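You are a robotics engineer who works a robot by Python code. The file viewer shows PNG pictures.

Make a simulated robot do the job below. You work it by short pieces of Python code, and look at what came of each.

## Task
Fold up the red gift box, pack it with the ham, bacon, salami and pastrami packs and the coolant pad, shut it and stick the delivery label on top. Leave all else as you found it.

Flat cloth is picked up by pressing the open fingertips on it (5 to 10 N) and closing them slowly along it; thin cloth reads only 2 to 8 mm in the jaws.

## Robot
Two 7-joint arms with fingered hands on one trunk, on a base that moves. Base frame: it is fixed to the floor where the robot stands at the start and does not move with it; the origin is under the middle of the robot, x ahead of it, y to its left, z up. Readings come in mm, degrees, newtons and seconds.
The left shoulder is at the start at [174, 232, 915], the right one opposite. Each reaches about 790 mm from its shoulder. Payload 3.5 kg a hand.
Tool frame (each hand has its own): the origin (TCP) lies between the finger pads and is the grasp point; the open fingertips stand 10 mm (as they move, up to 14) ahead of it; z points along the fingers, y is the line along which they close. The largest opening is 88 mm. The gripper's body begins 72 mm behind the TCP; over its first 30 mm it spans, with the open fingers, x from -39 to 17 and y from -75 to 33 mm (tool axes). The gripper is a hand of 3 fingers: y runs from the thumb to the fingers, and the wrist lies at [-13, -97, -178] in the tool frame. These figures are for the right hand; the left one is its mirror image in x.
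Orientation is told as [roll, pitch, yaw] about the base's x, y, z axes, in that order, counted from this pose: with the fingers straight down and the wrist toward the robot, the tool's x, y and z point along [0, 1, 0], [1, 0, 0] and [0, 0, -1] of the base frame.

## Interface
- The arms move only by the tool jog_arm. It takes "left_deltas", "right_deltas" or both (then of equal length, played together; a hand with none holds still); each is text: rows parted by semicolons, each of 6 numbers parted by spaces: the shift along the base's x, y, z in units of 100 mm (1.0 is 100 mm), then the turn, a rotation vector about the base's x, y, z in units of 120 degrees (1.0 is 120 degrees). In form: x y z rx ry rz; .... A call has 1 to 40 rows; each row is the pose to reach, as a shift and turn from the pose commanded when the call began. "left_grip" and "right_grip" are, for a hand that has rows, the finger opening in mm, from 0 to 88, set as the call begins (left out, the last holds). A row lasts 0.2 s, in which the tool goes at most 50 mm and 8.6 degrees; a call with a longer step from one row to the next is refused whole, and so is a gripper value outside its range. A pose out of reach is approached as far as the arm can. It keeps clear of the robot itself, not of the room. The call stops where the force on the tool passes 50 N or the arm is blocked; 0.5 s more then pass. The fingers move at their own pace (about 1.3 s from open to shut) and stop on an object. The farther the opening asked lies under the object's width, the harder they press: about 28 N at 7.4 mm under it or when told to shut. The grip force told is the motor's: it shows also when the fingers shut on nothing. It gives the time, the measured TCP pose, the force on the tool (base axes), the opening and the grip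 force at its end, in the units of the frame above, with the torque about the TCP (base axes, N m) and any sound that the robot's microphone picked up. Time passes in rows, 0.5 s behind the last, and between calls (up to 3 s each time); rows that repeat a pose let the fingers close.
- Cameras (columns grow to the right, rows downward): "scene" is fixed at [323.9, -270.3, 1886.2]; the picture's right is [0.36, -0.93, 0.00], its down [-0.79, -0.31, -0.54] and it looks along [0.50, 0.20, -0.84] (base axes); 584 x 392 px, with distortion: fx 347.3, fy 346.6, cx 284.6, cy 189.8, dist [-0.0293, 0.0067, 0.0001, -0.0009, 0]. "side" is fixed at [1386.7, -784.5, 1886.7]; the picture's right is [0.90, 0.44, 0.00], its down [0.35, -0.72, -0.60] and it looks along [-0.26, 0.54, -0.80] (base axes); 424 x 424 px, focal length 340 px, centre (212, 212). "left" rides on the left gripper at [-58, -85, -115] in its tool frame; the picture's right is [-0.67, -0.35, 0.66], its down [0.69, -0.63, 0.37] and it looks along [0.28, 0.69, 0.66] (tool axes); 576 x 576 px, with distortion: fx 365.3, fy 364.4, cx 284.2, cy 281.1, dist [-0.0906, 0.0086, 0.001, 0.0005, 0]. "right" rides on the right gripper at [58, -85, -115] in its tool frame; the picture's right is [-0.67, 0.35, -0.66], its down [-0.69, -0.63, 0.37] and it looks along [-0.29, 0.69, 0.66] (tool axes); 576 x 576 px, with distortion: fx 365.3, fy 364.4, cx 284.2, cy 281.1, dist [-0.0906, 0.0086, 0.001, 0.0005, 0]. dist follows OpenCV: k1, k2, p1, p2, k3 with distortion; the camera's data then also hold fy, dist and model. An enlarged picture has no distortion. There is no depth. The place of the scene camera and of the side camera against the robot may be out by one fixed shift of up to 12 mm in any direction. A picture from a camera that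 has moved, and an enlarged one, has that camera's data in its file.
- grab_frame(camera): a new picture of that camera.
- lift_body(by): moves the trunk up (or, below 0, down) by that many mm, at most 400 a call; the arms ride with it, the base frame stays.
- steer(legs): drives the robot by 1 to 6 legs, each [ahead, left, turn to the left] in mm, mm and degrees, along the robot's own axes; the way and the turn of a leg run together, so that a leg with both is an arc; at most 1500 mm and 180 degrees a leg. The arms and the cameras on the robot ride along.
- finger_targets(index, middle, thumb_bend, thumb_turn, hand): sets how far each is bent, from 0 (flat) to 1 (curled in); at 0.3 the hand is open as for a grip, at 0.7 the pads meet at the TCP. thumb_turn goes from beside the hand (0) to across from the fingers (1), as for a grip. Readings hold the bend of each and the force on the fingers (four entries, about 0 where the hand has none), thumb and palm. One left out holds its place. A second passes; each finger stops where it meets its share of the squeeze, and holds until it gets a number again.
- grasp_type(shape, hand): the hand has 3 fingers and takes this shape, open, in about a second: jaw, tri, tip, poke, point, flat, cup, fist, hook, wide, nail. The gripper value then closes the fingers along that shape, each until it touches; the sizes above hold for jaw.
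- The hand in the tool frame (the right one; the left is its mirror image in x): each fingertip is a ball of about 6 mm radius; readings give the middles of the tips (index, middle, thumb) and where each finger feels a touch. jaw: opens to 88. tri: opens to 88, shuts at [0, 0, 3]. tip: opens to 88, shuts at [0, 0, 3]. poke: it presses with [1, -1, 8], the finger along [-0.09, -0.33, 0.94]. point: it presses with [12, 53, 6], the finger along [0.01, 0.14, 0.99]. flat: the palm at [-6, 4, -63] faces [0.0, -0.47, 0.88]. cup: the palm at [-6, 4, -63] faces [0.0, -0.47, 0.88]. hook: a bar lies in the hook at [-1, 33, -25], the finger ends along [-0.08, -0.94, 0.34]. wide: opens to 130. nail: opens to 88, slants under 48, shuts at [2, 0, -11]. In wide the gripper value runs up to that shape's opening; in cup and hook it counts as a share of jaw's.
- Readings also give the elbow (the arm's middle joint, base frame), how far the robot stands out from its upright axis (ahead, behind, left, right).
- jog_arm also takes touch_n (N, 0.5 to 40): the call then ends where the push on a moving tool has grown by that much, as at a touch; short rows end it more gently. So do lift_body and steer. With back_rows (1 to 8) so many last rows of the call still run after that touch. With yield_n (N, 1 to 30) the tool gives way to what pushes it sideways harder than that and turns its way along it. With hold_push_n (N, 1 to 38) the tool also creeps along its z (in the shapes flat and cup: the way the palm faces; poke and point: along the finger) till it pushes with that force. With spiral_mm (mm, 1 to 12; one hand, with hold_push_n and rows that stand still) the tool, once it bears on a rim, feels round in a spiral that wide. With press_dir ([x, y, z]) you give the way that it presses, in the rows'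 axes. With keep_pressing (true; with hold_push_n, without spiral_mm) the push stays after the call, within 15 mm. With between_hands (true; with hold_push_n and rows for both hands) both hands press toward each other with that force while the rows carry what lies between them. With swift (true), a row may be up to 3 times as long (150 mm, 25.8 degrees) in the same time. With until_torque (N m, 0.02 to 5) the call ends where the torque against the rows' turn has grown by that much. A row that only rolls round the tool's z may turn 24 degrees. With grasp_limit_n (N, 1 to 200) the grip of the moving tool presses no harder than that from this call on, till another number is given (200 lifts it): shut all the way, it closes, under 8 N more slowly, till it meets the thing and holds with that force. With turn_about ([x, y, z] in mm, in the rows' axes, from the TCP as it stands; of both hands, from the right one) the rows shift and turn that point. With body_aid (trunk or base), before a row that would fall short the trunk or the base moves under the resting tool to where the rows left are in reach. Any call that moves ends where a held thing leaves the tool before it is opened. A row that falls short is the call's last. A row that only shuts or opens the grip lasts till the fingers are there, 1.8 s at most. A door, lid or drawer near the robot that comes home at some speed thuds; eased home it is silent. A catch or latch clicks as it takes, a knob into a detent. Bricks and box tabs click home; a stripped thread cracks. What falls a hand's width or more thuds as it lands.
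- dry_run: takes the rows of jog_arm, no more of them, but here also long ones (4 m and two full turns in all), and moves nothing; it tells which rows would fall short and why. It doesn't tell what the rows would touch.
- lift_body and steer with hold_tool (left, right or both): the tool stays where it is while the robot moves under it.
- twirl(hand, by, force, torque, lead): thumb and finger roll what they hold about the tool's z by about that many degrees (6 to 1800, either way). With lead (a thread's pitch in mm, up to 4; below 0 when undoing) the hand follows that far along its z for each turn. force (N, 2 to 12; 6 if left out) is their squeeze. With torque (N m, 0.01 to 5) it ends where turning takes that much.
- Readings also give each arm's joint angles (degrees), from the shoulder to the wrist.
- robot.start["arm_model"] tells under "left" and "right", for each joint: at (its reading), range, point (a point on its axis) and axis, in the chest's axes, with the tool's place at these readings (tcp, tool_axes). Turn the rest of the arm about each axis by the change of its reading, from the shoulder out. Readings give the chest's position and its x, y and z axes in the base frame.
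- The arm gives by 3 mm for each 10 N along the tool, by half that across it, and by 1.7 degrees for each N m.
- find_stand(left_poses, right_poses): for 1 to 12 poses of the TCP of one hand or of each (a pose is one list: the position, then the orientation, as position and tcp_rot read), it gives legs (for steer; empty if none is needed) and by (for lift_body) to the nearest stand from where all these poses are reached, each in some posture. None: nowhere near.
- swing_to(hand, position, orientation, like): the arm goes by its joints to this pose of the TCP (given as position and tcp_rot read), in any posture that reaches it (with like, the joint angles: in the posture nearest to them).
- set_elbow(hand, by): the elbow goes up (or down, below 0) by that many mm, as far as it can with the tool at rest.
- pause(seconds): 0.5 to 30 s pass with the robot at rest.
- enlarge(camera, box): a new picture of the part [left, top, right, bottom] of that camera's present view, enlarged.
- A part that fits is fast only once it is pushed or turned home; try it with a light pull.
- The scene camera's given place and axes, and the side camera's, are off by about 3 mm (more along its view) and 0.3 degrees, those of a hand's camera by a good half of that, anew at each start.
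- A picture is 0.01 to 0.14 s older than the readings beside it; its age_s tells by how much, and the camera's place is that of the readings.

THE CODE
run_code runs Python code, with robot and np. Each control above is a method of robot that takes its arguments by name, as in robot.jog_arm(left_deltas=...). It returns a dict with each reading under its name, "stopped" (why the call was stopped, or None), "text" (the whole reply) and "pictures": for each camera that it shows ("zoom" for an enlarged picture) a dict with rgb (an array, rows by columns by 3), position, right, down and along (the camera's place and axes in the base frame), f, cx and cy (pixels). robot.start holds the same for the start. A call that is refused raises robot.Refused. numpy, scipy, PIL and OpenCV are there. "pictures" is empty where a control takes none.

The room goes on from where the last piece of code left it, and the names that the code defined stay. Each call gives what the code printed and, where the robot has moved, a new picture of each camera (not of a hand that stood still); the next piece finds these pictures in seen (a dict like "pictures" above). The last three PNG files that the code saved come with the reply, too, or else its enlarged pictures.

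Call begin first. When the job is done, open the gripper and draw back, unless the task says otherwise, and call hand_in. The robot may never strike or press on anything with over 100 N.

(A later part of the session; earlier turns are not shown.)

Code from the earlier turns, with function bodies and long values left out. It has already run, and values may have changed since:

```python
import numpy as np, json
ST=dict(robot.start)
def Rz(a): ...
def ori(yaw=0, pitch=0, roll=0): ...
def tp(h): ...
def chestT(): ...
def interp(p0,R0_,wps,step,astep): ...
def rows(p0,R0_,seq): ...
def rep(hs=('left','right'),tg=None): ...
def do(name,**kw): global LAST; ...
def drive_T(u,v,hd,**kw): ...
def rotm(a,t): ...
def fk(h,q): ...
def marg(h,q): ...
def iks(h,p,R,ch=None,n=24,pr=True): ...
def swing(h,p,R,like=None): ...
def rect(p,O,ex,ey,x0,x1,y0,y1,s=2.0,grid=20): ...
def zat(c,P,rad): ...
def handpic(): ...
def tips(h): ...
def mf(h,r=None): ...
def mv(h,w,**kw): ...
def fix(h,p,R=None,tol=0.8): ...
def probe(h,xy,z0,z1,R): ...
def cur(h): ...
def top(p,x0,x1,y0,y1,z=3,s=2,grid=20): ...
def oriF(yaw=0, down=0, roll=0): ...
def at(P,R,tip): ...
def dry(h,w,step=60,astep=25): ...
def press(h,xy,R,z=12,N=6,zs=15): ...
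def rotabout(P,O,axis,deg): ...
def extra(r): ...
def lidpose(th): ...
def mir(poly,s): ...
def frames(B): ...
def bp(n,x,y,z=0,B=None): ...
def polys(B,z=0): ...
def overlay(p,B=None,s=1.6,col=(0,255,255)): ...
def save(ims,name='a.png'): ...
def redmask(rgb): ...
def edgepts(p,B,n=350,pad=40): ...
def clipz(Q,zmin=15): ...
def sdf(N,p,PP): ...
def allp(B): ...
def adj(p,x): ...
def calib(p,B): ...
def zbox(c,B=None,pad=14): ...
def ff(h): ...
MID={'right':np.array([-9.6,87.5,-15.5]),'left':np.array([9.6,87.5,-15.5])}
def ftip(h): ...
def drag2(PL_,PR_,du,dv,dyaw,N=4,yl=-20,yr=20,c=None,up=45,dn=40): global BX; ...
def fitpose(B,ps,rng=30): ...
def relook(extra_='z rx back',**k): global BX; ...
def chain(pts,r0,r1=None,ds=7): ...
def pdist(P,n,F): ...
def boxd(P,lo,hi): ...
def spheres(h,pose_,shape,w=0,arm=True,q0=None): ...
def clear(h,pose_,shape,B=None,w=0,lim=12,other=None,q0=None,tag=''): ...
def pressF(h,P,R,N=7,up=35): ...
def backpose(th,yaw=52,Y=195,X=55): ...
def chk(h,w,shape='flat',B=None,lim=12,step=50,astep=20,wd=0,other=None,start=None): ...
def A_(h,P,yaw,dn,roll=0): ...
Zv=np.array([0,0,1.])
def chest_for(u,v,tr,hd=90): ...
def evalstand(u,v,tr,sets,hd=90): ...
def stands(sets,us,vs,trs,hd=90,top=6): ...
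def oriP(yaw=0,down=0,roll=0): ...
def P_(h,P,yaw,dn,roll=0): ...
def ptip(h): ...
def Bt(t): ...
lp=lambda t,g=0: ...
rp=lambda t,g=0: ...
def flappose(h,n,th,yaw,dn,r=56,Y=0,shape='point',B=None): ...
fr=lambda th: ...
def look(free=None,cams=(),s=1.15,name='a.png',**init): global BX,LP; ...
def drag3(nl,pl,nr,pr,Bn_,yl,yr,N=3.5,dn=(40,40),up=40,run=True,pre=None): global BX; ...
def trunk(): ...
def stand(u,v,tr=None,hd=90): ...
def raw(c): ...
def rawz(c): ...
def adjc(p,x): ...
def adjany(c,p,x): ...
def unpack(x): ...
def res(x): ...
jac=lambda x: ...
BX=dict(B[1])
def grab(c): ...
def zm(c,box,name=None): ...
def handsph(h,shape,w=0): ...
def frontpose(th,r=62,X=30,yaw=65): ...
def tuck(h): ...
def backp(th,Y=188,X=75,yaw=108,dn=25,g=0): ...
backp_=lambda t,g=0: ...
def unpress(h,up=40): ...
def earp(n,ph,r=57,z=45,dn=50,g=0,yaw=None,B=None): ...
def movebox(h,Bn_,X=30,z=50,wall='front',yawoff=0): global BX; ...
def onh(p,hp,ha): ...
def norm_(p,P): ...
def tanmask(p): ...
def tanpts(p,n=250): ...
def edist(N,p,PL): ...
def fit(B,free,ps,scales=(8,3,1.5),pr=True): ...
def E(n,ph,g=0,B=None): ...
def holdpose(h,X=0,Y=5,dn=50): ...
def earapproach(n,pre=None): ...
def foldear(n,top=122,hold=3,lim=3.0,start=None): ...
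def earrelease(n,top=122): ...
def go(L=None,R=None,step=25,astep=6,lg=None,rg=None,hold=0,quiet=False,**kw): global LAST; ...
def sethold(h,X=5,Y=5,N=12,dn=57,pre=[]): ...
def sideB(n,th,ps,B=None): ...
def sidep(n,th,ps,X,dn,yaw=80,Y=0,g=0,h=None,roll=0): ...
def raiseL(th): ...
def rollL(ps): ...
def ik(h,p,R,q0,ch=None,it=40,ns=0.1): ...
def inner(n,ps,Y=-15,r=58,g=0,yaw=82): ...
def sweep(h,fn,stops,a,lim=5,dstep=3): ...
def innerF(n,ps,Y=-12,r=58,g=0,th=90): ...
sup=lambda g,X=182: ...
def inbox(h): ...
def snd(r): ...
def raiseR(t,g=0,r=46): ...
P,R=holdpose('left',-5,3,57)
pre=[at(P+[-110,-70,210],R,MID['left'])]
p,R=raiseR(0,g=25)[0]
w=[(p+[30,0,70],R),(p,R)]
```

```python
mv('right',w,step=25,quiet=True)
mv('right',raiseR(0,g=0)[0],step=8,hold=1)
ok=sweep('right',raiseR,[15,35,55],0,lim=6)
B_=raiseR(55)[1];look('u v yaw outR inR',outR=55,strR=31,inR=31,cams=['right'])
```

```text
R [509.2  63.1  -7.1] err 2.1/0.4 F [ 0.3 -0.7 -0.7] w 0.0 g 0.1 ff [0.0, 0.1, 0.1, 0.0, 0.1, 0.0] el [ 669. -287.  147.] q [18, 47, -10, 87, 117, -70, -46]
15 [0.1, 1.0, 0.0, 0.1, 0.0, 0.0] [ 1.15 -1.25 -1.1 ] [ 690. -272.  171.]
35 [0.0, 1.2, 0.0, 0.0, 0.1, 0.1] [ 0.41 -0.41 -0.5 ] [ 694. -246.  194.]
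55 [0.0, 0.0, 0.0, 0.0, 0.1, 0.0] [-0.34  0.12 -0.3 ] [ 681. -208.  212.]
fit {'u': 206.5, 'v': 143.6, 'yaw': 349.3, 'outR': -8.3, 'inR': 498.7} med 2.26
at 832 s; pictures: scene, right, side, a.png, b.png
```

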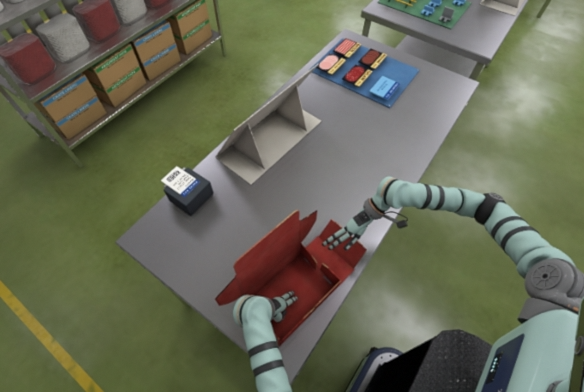

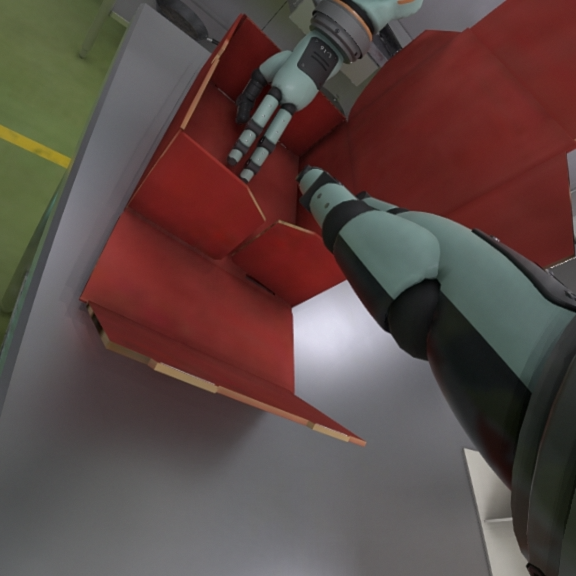

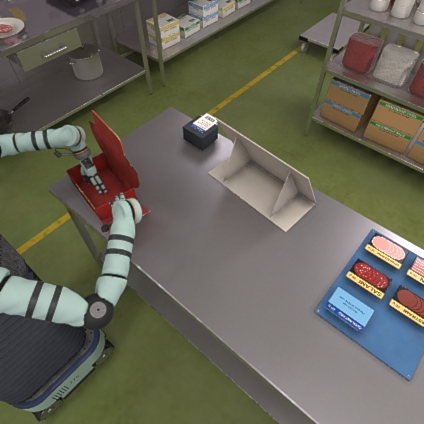

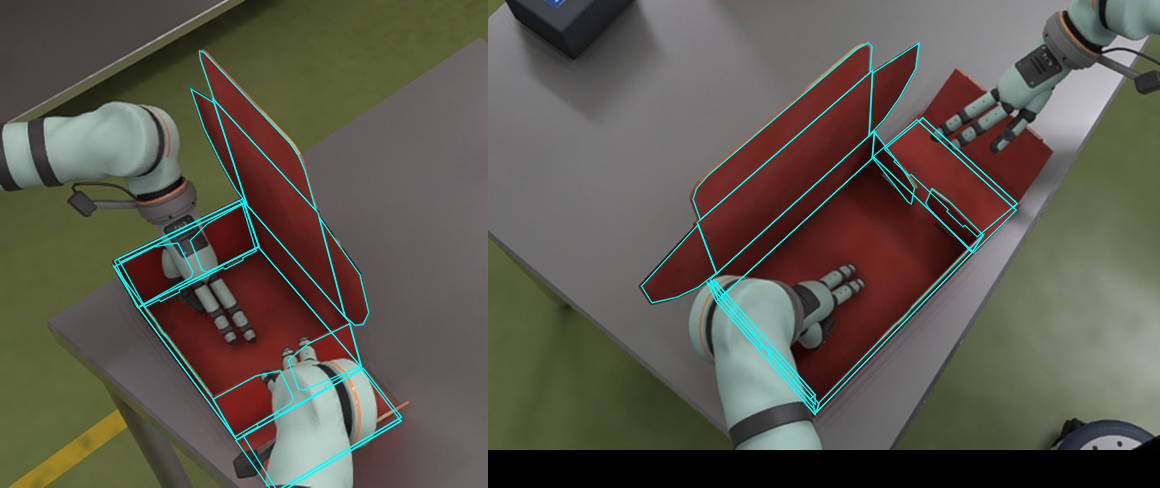

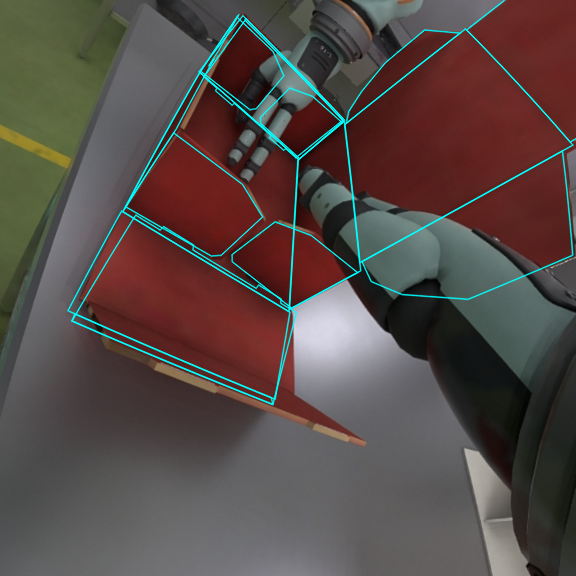

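```python
p,R=tp('right')
BX.update(outR=2,strR=30,inR=30)
w=[(p+[10,0,40],R),(p+[150,-30,50],oriF(61,25))]
chk('right',w,'flat');mv('right',w)
look('outR strR inR',outR=2,strR=30,inR=30,cams=['right','left'])
```

```text
chk right n 4 ik 0 marg 31 q6 -83..-77 
R [578.3  50.6 143.1] err 2.5/0.1 F [-0.4  0.5  0.5] w 0.0 g 0.0 ff [0.0, 0.0, 0.0, 0.0, 0.1, 0.0] el [ 734. -292.  235.] q [19, 67, -1, 95, 133, -81, -31]
fit {'outR': 4.7, 'strR': 12.0, 'inR': 39.4} med 1.81
at 834 s; pictures: scene, right, left, side, a.png, b.png
```

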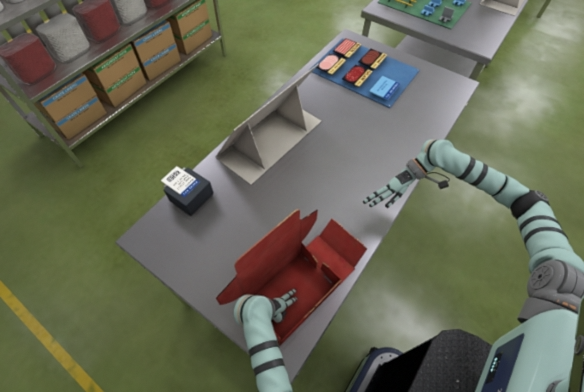

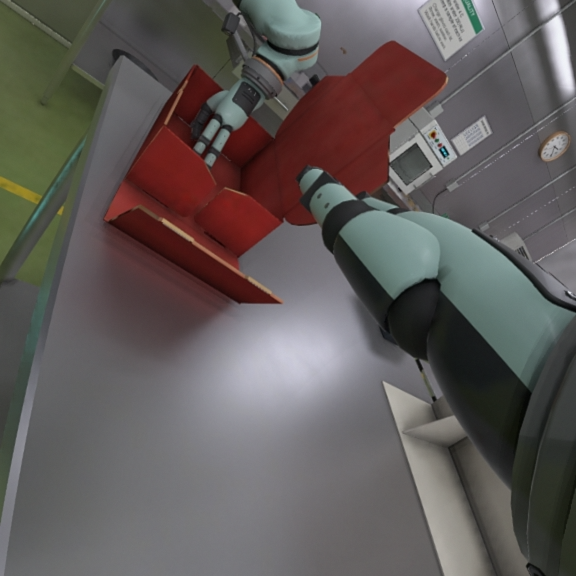

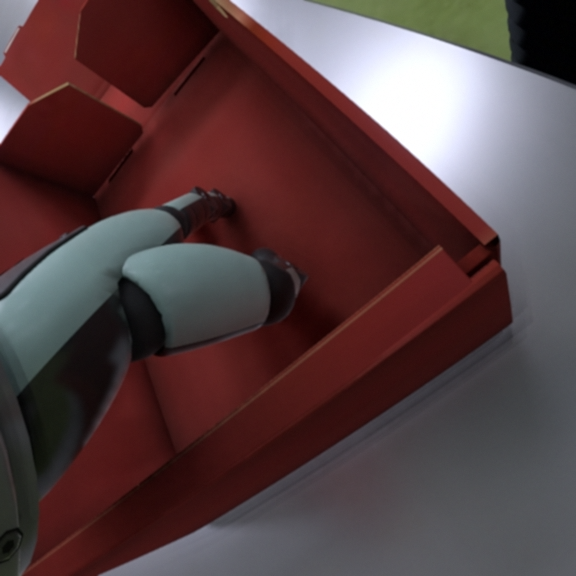

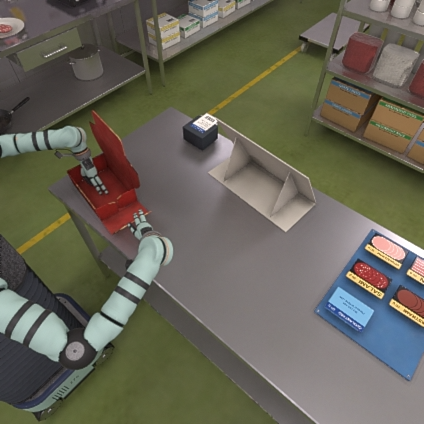

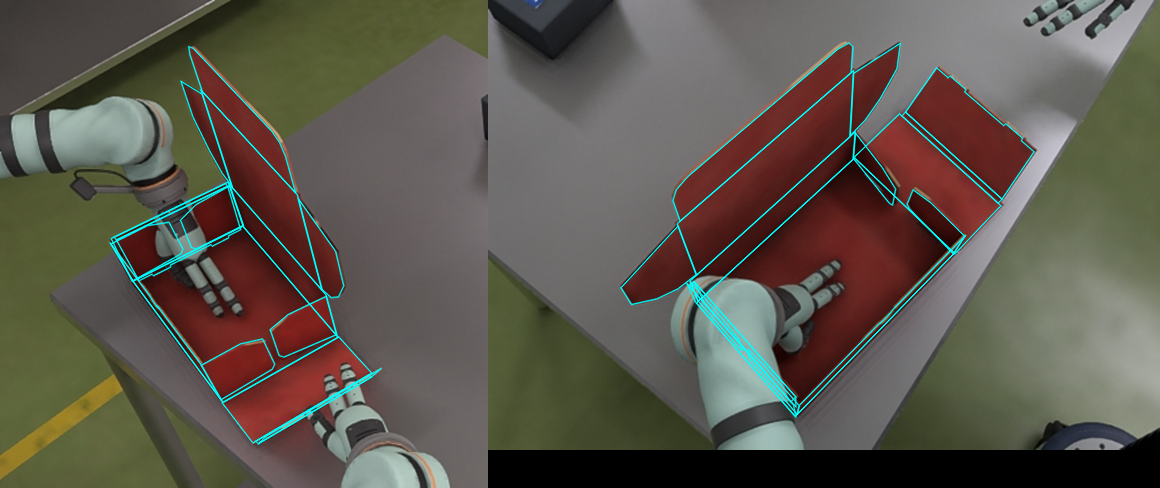

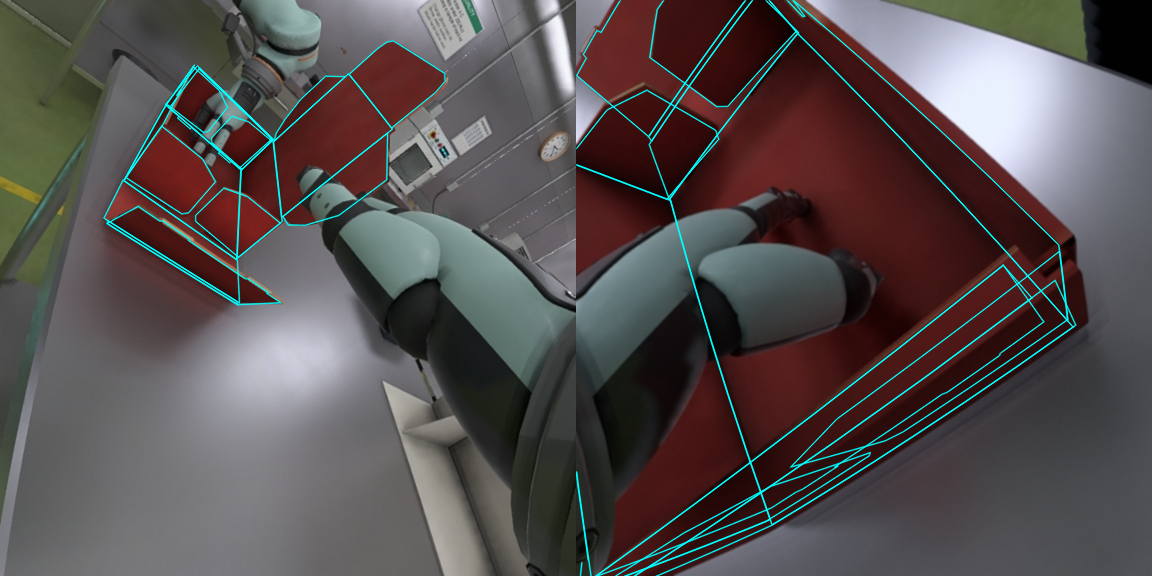

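```python
def raiseR(t,g=0):
    th=np.clip(t,4,90);ps=np.interp(t,[4,25,90,140],[52,62,64,114]);Bq=sideB('R',th,ps)
    P=bp('inR',207+np.interp(t,[4,60,90,120],[11,16,24,48]),np.interp(t,[30,110],[10,32]),-8-g,Bq)
    return A_('right',P,72+BX['yaw']-360,np.interp(th+ps,[56,150,200],[22,42,56])),Bq
BX.update(outR=4.7,strR=25,inR=26)
p,R=raiseR(4,g=0)[0];X_=Rz(BX['yaw'])[:,0]
w=[(p+X_*60+[0,0,45],R),(p+X_*25+[0,0,6],R),(p+X_*6,R)]
chk('right',w,'flat');dry('right',w)
for t in (4,30,60,90,105,125):
    x,Bq=raiseR(t);print(t,end=' ');chk('right',[x],'flat',B=Bq,start=x,lim=8,other=spheres('left',tp('left'),'flatT')[0])
```

```text
chk right n 6 ik 0 marg 35 q6 -80..-75 middle-inR 6@5; index-table 8@5; index-inR 8@5; middle-table 9@5; middle-strR 11@5
dry right 5 every row is in reach
4 chk right n 1 ik 0 marg 52 q6 -69..-69 middle-inR 0@0; index-inR 3@0; middle-strR 6@0
30 chk right n 1 ik 0 marg 48 q6 -70..-70 middle-inR 0@0; index-inR 3@0; middle-strR 8@0
60 chk right n 1 ik 0 marg 45 q6 -73..-73 middle-inR 0@0; index-inR 3@0
90 chk right n 1 ik 0 marg 48 q6 -79..-79 middle-inR 0@0; index-inR 4@0
105 chk right n 1 ik 0 marg 51 q6 -83..-83 middle-inR 0@0; index-inR 4@0
125 chk right n 1 ik 0 marg 55 q6 -88..-88 middle-inR 0@0; index-inR 4@0
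at 834 s; pictures: scene, side
```

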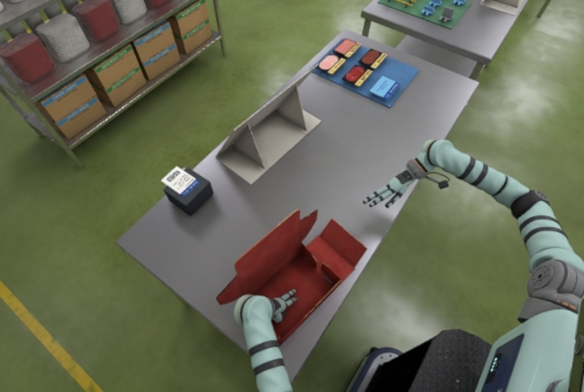

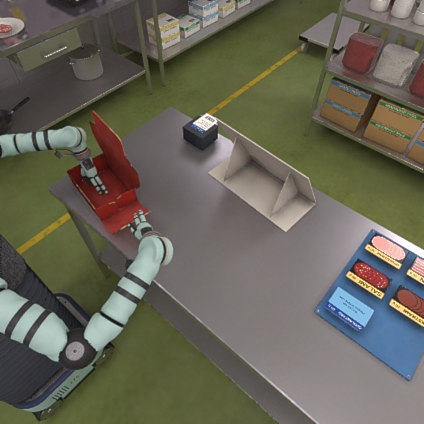

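```python
mv('right',w[:1],step=25,quiet=True);mv('right',w[1:],step=8,hold=1)
mv('right',raiseR(4)[0],step=4,hold=1)
ok=sweep('right',raiseR,[15,28,40],4,lim=7)
look('u v yaw outR inR',outR=40,strR=31,inR=31,cams=['right'])
```

```text
R [492.1  66.9 -30. ] err 1.5/0.3 F [-0.5  0.4  0.3] w 0.0 g 0.1 ff [0.0, 0.0, 0.0, 0.0, 0.0, 0.0] el [ 652. -280.  130.] q [18, 43, -11, 84, 113, -69, -48]
R [486.3  66.7 -30.6] err 1.9/0.3 F [ 0.6 -0.9  0.9] w 0.0 g 0.0 ff [0.0, 0.2, 0.0, 0.0, 0.0, 0.0] el [ 653. -280.  125.] q [19, 42, -11, 85, 112, -69, -48]
15 [0.0, 0.8, 0.1, 0.1, 0.1, 0.1] [ 0.17 -0.27 -0.6 ] [ 667. -275.  147.]
28 [0.0, 1.4, 0.0, 0.1, 0.0, 0.0] [1.19 0.2  0.4 ] [ 677. -264.  164.]
40 [0.0, 1.4, 0.1, 0.1, 0.0, 0.0] [ 1.53 -0.33  0.1 ] [ 675. -244.  179.]
fit {'u': 207.8, 'v': 143.4, 'yaw': 349.2, 'outR': 39.8, 'inR': 37.9} med 1.58
at 844 s; pictures: scene, right, side, a.png, b.png
```

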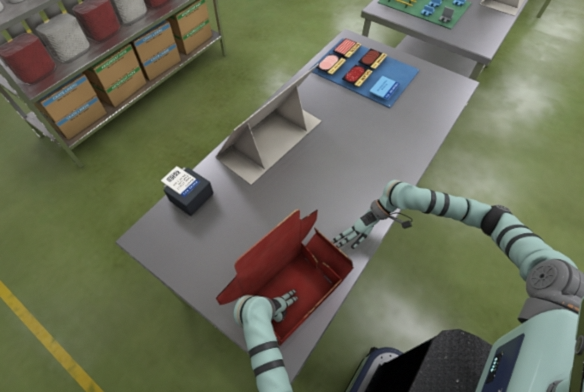

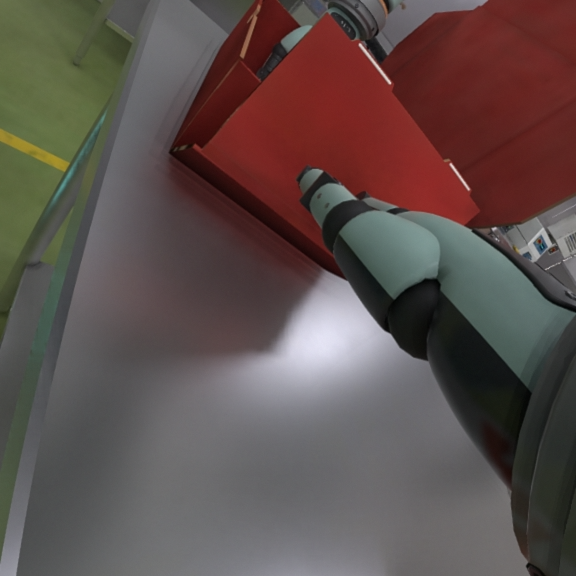

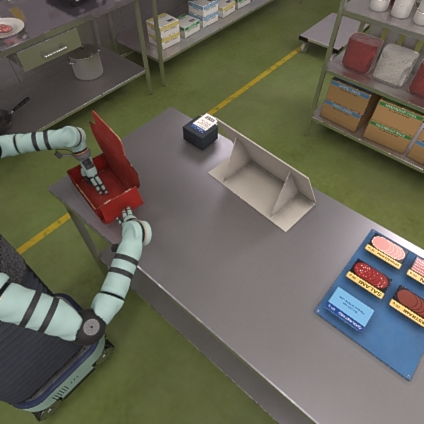

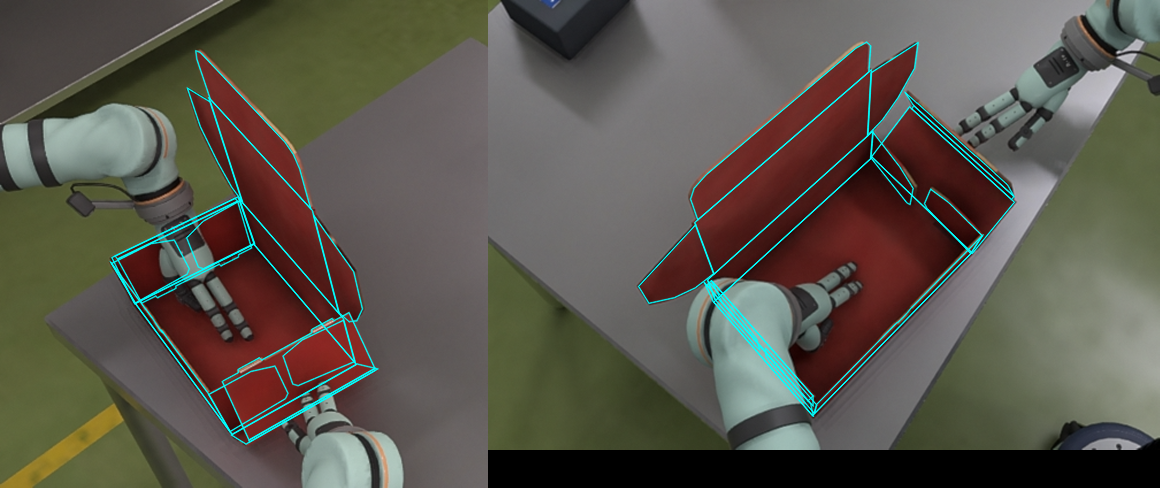

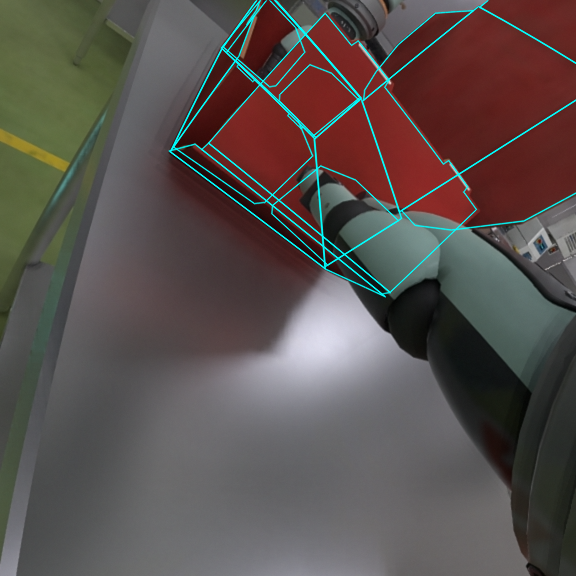

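```python
ok=sweep('right',raiseR,[55,70,84],40,lim=6)
look('u v yaw outR inR',outR=80,strR=34,inR=36,cams=['right','left'])
```

```text
55 [0.1, 1.8, 0.0, 0.0, 0.1, 0.1] [ 1.72 -0.28  1.  ] [ 674. -225.  191.]
70 [0.1, 1.1, 0.0, 0.0, 0.0, 0.0] [ 0.58  0.15 -0.5 ] [ 665. -194.  201.]
84 [0.0, 1.0, 0.0, 0.0, 0.0, 0.1] [ 1.34 -0.38  0.6 ] [ 647. -172.  209.]
fit {'u': 210.2, 'v': 143.0, 'yaw': 349.6, 'outR': 76.3, 'inR': 44.0} med 2.19
at 849 s; pictures: scene, right, side, a.png, b.png
```

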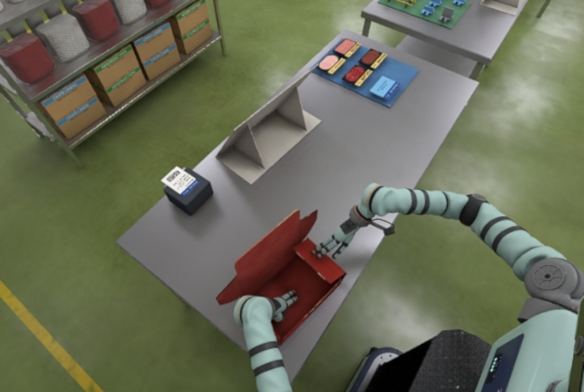

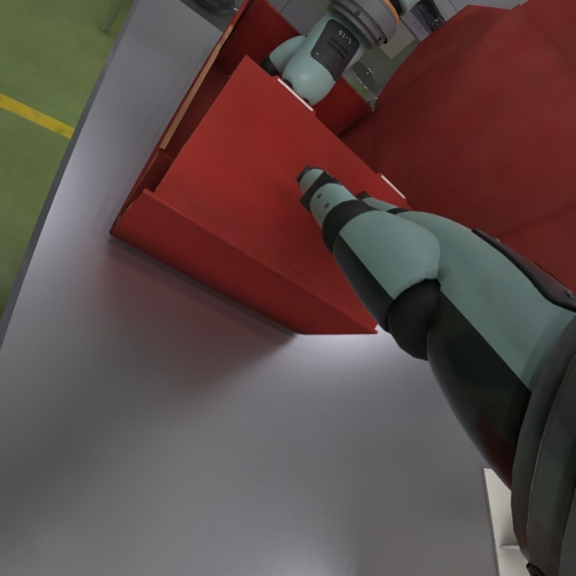

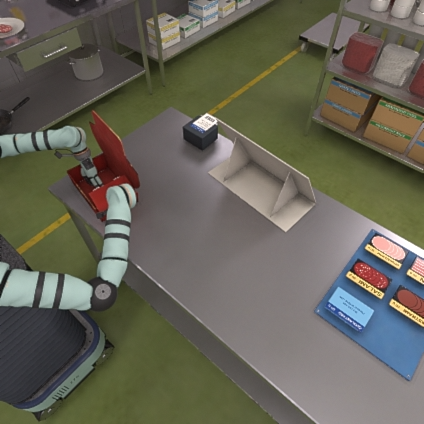

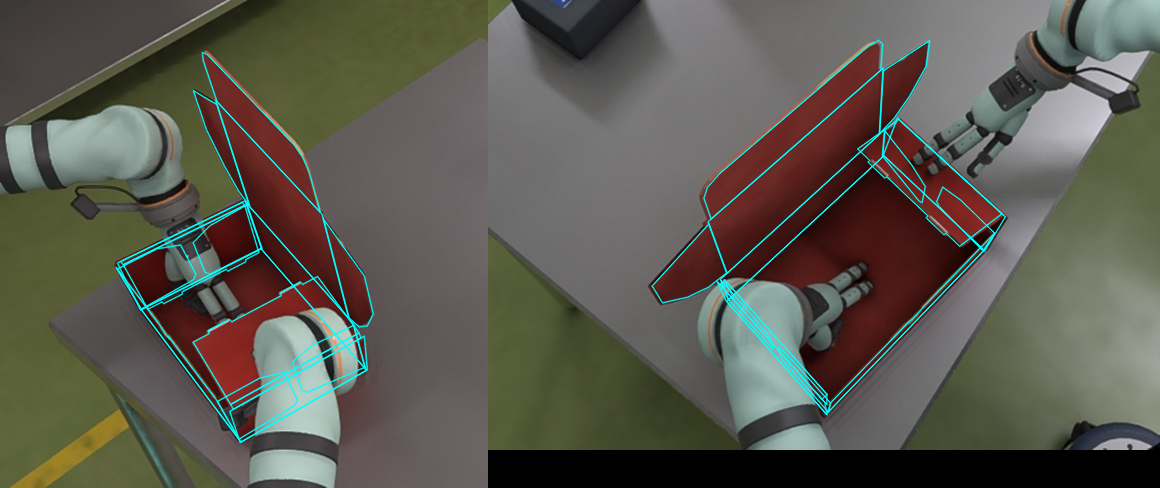

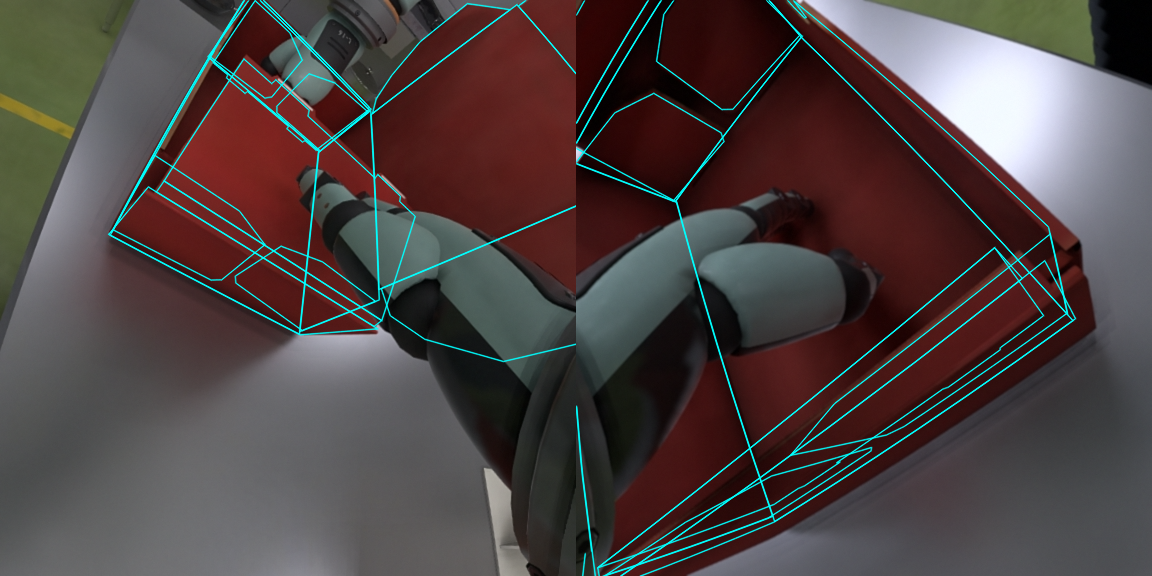

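```python
look('u v yaw')
ok=sweep('right',raiseR,[95,108],84,lim=6)
do('pause',seconds=2)
look('outR inR',outR=82,strR=45,inR=45,cams=['right'])
```

```text
fit {'u': 209.4, 'v': 142.9, 'yaw': 349.3} med 1.30
95 [0.1, 1.0, 0.1, 0.0, 0.0, 0.0] [0.99 0.15 0.4 ] [ 634. -151.  220.]
108 [0.1, 0.9, 0.0, 0.0, 0.0, 0.0] [ 1.17 -1.35  1.3 ] [ 621. -136.  228.]
fit {'outR': 86.9, 'inR': 90.2} med 1.88
at 854 s; pictures: scene, right, side, a.png, b.png
```

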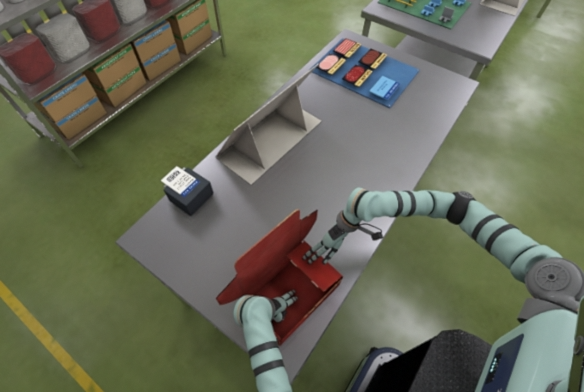

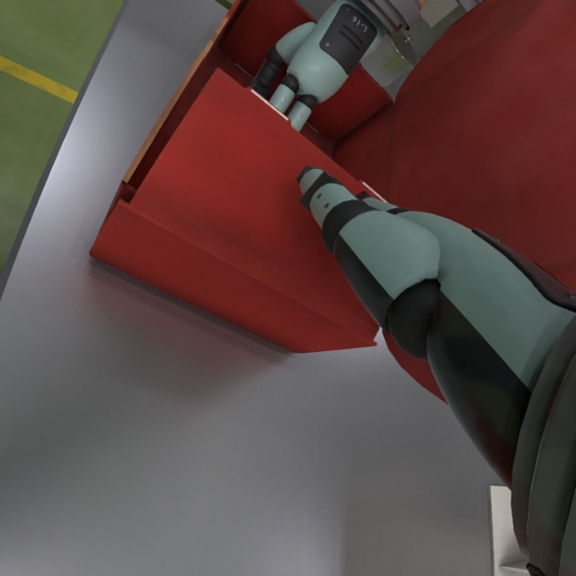

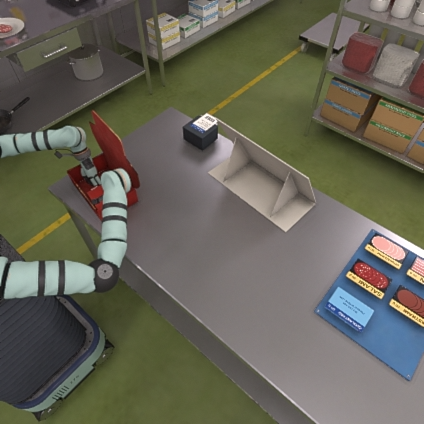

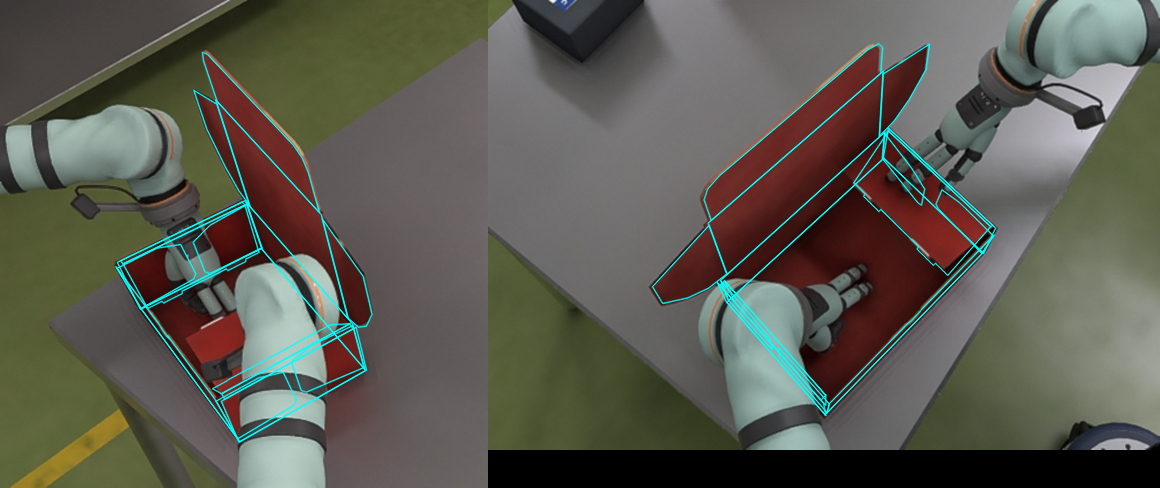

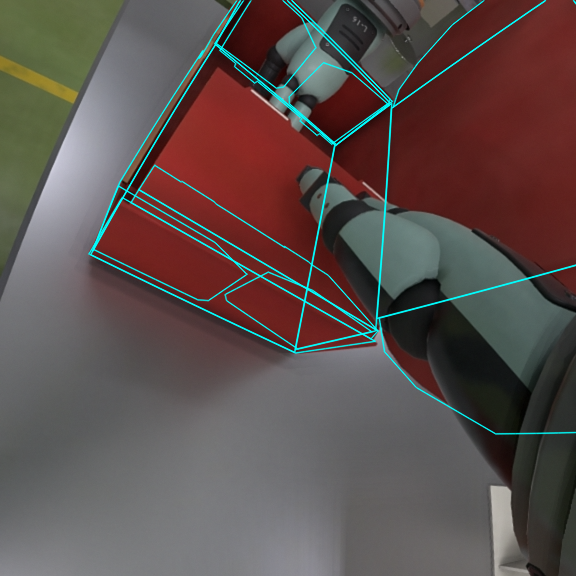

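```python
BX.update(outR=85,strR=48,inR=47)
def jawR(pitch,X,z,w,Y=0,s=1,h='right'):
    # thumb-tip centre at box (s*X,Y,z)
    R=ori(s*90+BX['yaw']-360,pitch);return at(bp('base',s*X,Y,z-1.5),R,np.array([0,-(w/2+6.5),2.]))
def inb(P): Rb,t=frames(BX)['base'];return (np.array(P)-t)@Rb+[0,0,1.5]
LS=spheres('left',tp('left'),'flatT')[0]
for (pi,X,z,w_,th,ps) in [(55,185,45,56,58,68),(55,162,48,56,58,68),(52,131,58,56,90,68),(35,131,52,50,90,95),(18,131,42,45,90,120),(0,131,32,42,90,145),(0,131,26,9,90,180)]:
    x=jawR(pi,X,z,w_);print(pi,X,z,'fing',inb(x[0]+x[1]@[0,w_/2+6,3]).round(),end=' ');chk('right',[x],'jaw',B=sideB('R',th,ps),start=x,wd=w_,other=LS)
```

```text
55 185 45 fing [145.  -0. 101.] chk right n 1 ik 0 marg 18 q6 -92..-92 middle-inR -8@0; index-inR -7@0
55 162 48 fing [122.  -0. 104.] chk right n 1 ik 0 marg 20 q6 -89..-89 index-inR -8@0; middle-inR -7@0; thumb-outR 1@0; thumb-strR 7@0; thumb-inR 12@0
52 131 58 fing [ 88.  -0. 111.] chk right n 1 ik 0 marg 27 q6 -83..-83 thumb-outR 1@0; thumb-feR 5@0; middle-inR 5@0; index-inR 5@0
35 131 52 fing [79. -0. 87.] chk right n 1 ik 0 marg 40 q6 -77..-77 middle-inR -1@0; index-inR -1@0; thumb-outR 1@0; thumb-feR 5@0
18 131 42 fing [76. -0. 59.] chk right n 1 ik 0 marg 53 q6 -78..-78 middle-inR -8@0; index-inR -7@0; thumb-outR 1@0; thumb-feR 4@0
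0 131 32 fing [76. -0. 31.] chk right n 1 ik 0 marg 54 q6 -84..-84 index-inR -4@0; middle-inR -4@0; thumb-outR 1@0; thumb-strR 1@0; thumb-feR 4@0; thumb-inR 6@0
0 131 26 fing [110.  -0.  25.] chk right n 1 ik 0 marg 56 q6 -84..-84 middle-beR -6@0; index-inR -1@0; middle-inR 0@0; thumb-outR 1@0; index-beR 3@0; thumb-feR 4@0; index-feR 4@0
at 854 s; pictures: none, as the robot has not moved
```

```python
w=[raiseR(t,g=g)[0] for t,g in [(95,2),(80,5),(65,12),(55,30)]]
mv('right',w,step=14,quiet=True)
p,R=tp('right');mv('right',(p+X_*70+[0,0,25],None),step=20)
do('grasp_type',shape='jaw',hand='right');do('pause',seconds=1.5)
mv('right',(None,None),rg=56,hold=4)
look('u v yaw');look('outR strR inR',outR=58,strR=33,inR=33,cams=['right'])
```

```text
R [540.4  59.1 105.3] err 3.4/0.2 F [ 0.2 -0.   1. ] w 0.0 g 0.0 ff [0.0, 0.0, 0.0, 0.0, 0.0, 0.1] el [ 719. -258.  230.] q [27, 65, -12, 98, 120, -81, -21]
R [540.   59.3 105.2] err 1.0/0.2 F [-0.6  0.  -0.7] w 56.9 g 0.0 ff [0.1, 0.1, 0.0, 0.1, 0.0, 0.1] el [ 719. -258.  230.] q [27, 64, -12, 98, 120, -81, -21]
fit {'u': 227.2, 'v': 139.1, 'yaw': 349.2} med 3.61
fit {'outR': 79.0, 'strR': 40.4, 'inR': 54.4} med 4.66
at 862 s; pictures: scene, right, side, a.png, b.png
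```

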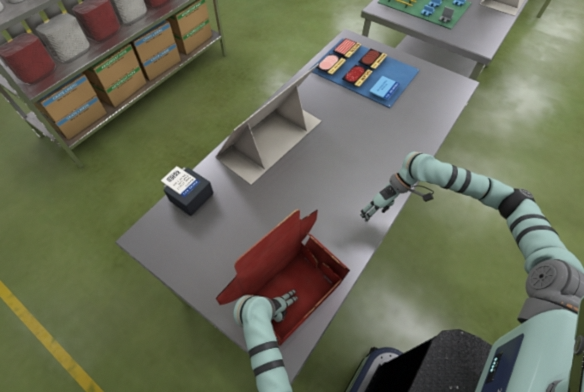

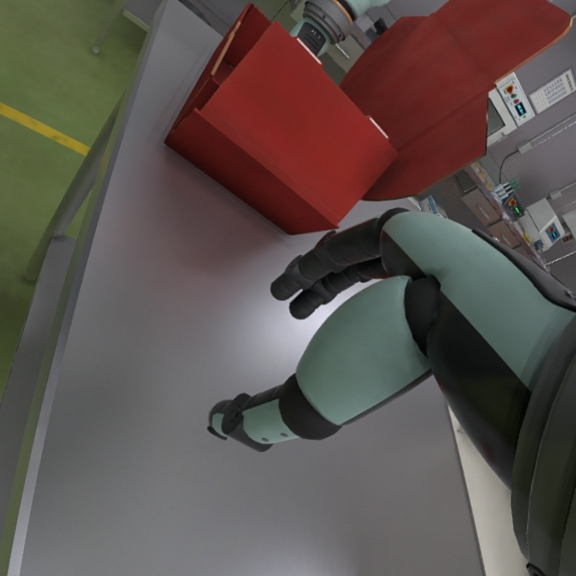

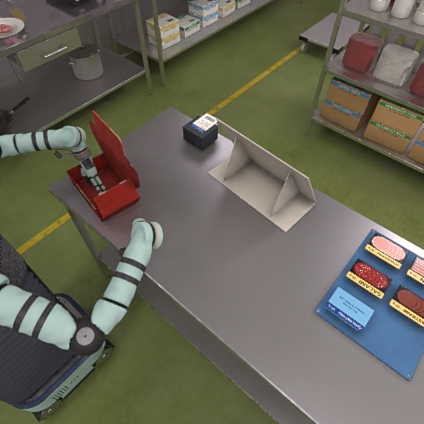

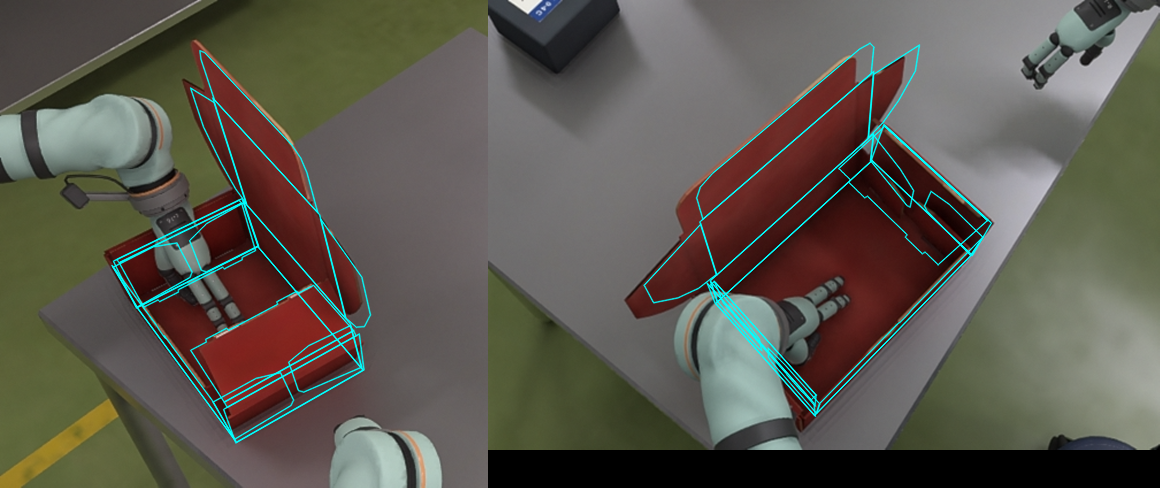

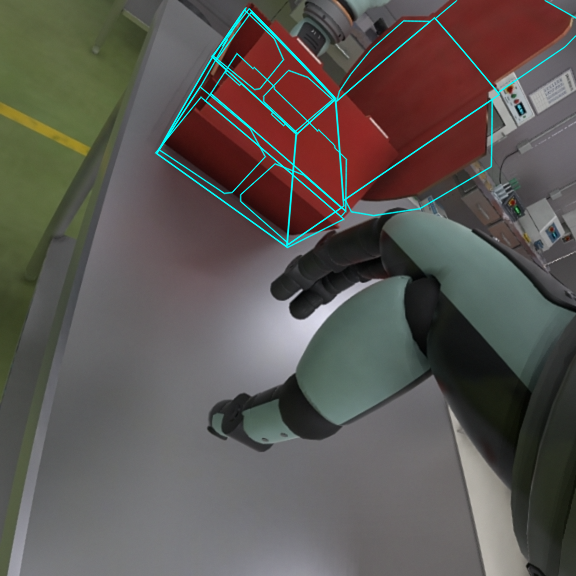

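```python
look('outR inR',u=209,v=143,yaw=349.3,outR=62,strR=33,inR=33,cams=['right'])
look('u v yaw');look('outR strR inR',cams=['right'])
```

```text
fit {'outR': 62.4, 'inR': 19.4} med 1.42
fit {'u': 208.2, 'v': 143.2, 'yaw': 349.3} med 1.21
fit {'outR': 61.6, 'strR': 40.2, 'inR': 12.5} med 1.34
at 862 s; pictures: a.png, b.png
```

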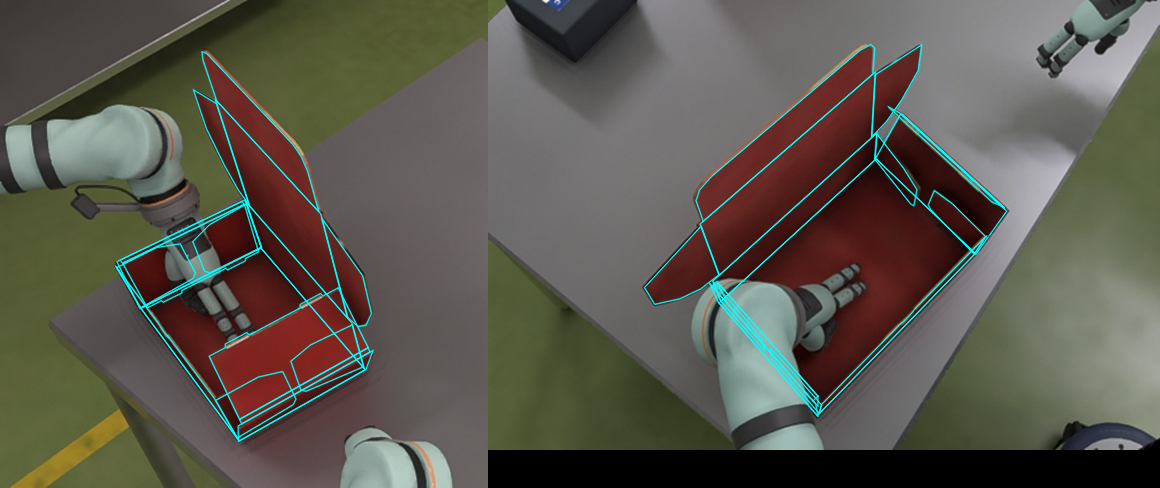

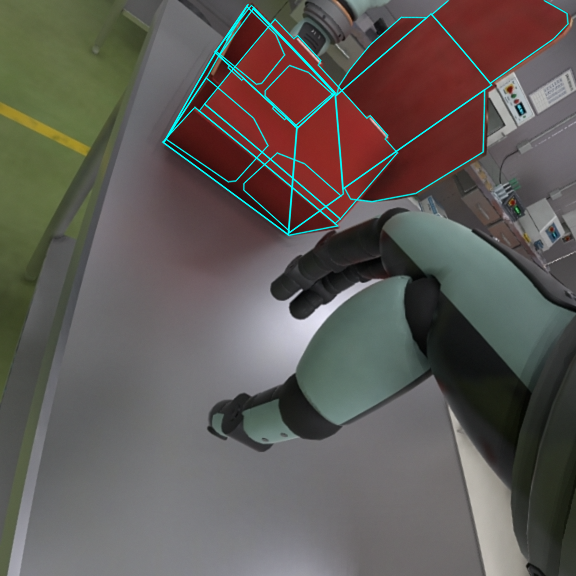

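```python
w=[jawR(55,235,52,56),jawR(55,200,48,56)]
if chk('right',w,'jaw',wd=56)>3 and dry('right',w+[jawR(52,131,58,56),jawR(5,131,32,56)]):
    mv('right',w,step=15,quiet=True)
    for k in [(55,175,48),(55,158,51),(54,143,56),(52,132,58)]:
        mv('right',jawR(*k,56),step=6,hold=1,quiet=True);print(k,ff('right'),mf('right'))
        if max(ff('right'))>6: break
    look('outR inR',outR=88,strR=40,inR=25,cams=['right'])
```

```text
chk right n 4 ik 0 marg 15 q6 -101..-81 middle-inR 4@3; index-inR 6@3
dry right 8 every row is in reach
(55, 175, 48) [0.0, 0.5, 0.1, 0.1, 0.1, 0.0] [-0.51 -0.44  0.4 ]
(55, 158, 51) [0.0, 0.7, 0.0, 0.0, 0.0, 0.0] [ 1.32 -1.11  0.6 ]
(54, 143, 56) [0.0, 0.7, 0.0, 0.0, 0.1, 0.0] [ 0.15 -0.17  1.2 ]
(52, 132, 58) [0.1, 0.6, 0.1, 0.0, 0.1, 0.0] [ 0.51  0.03 -0.2 ]
fit {'outR': 89.1, 'inR': 22.3} med 1.85
at 871 s; pictures: scene, right, side, a.png, b.png
```

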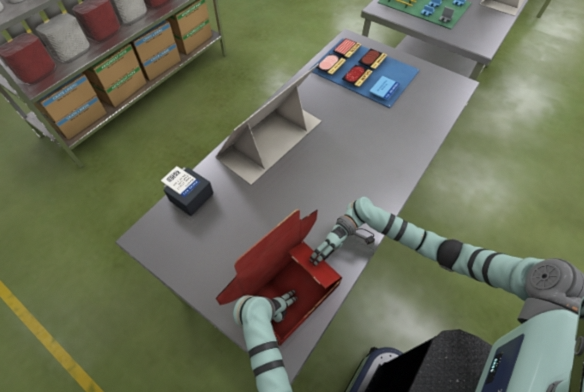

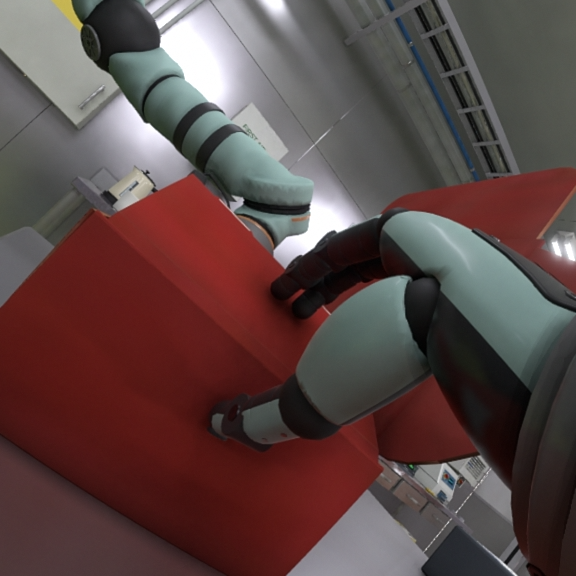

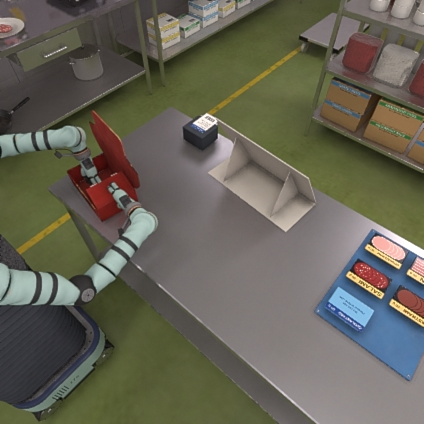

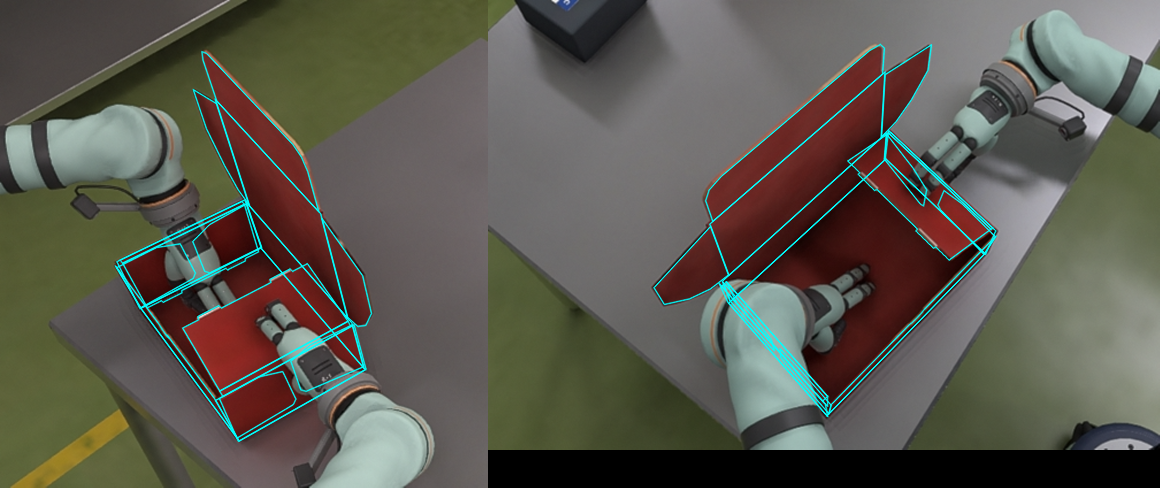

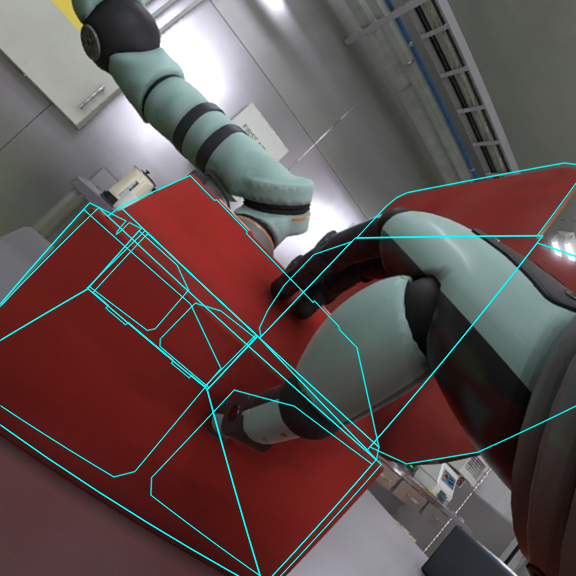

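```python
for k in [(42,131.5,55,56),(33,131.5,52,52),(24,131.5,46,48),(14,131.5,39,44),(6,131.5,33,40)]:
    r=mv('right',jawR(*k),step=5,astep=3,hold=1,quiet=True,rg=k[3]);print(k,ff('right'),mf('right'),ST['right_width'],snd(r))
    if max(ff('right'))>7 or r['stopped']: break
look(None,outR=89,strR=75,inR=72,cams=['right','left'])
```

```text
(42, 131.5, 55, 56) [0.2, 0.7, 0.0, 0.0, 0.0, 0.0] [0.77 0.61 0.4 ] 57.8 []
(33, 131.5, 52, 52) [0.2, 1.8, 0.1, 0.0, 0.0, 0.1] [-0.51 -0.03  1.4 ] 52.7 []
(24, 131.5, 46, 48) [0.9, 1.2, 0.0, 0.0, 0.1, 0.0] [ 0.25 -0.56  2.4 ] 48.2 []
(14, 131.5, 39, 44) [1.2, 1.6, 0.1, 0.1, 0.0, 0.0] [-0.7  -0.49  3.8 ] 44.5 []
(6, 131.5, 33, 40) [0.9, 1.6, 0.0, 0.0, 0.0, 0.1] [-0.55 -1.48  2.5 ] 41.0 []
at 878 s; pictures: scene, right, side, a.png, b.png
```

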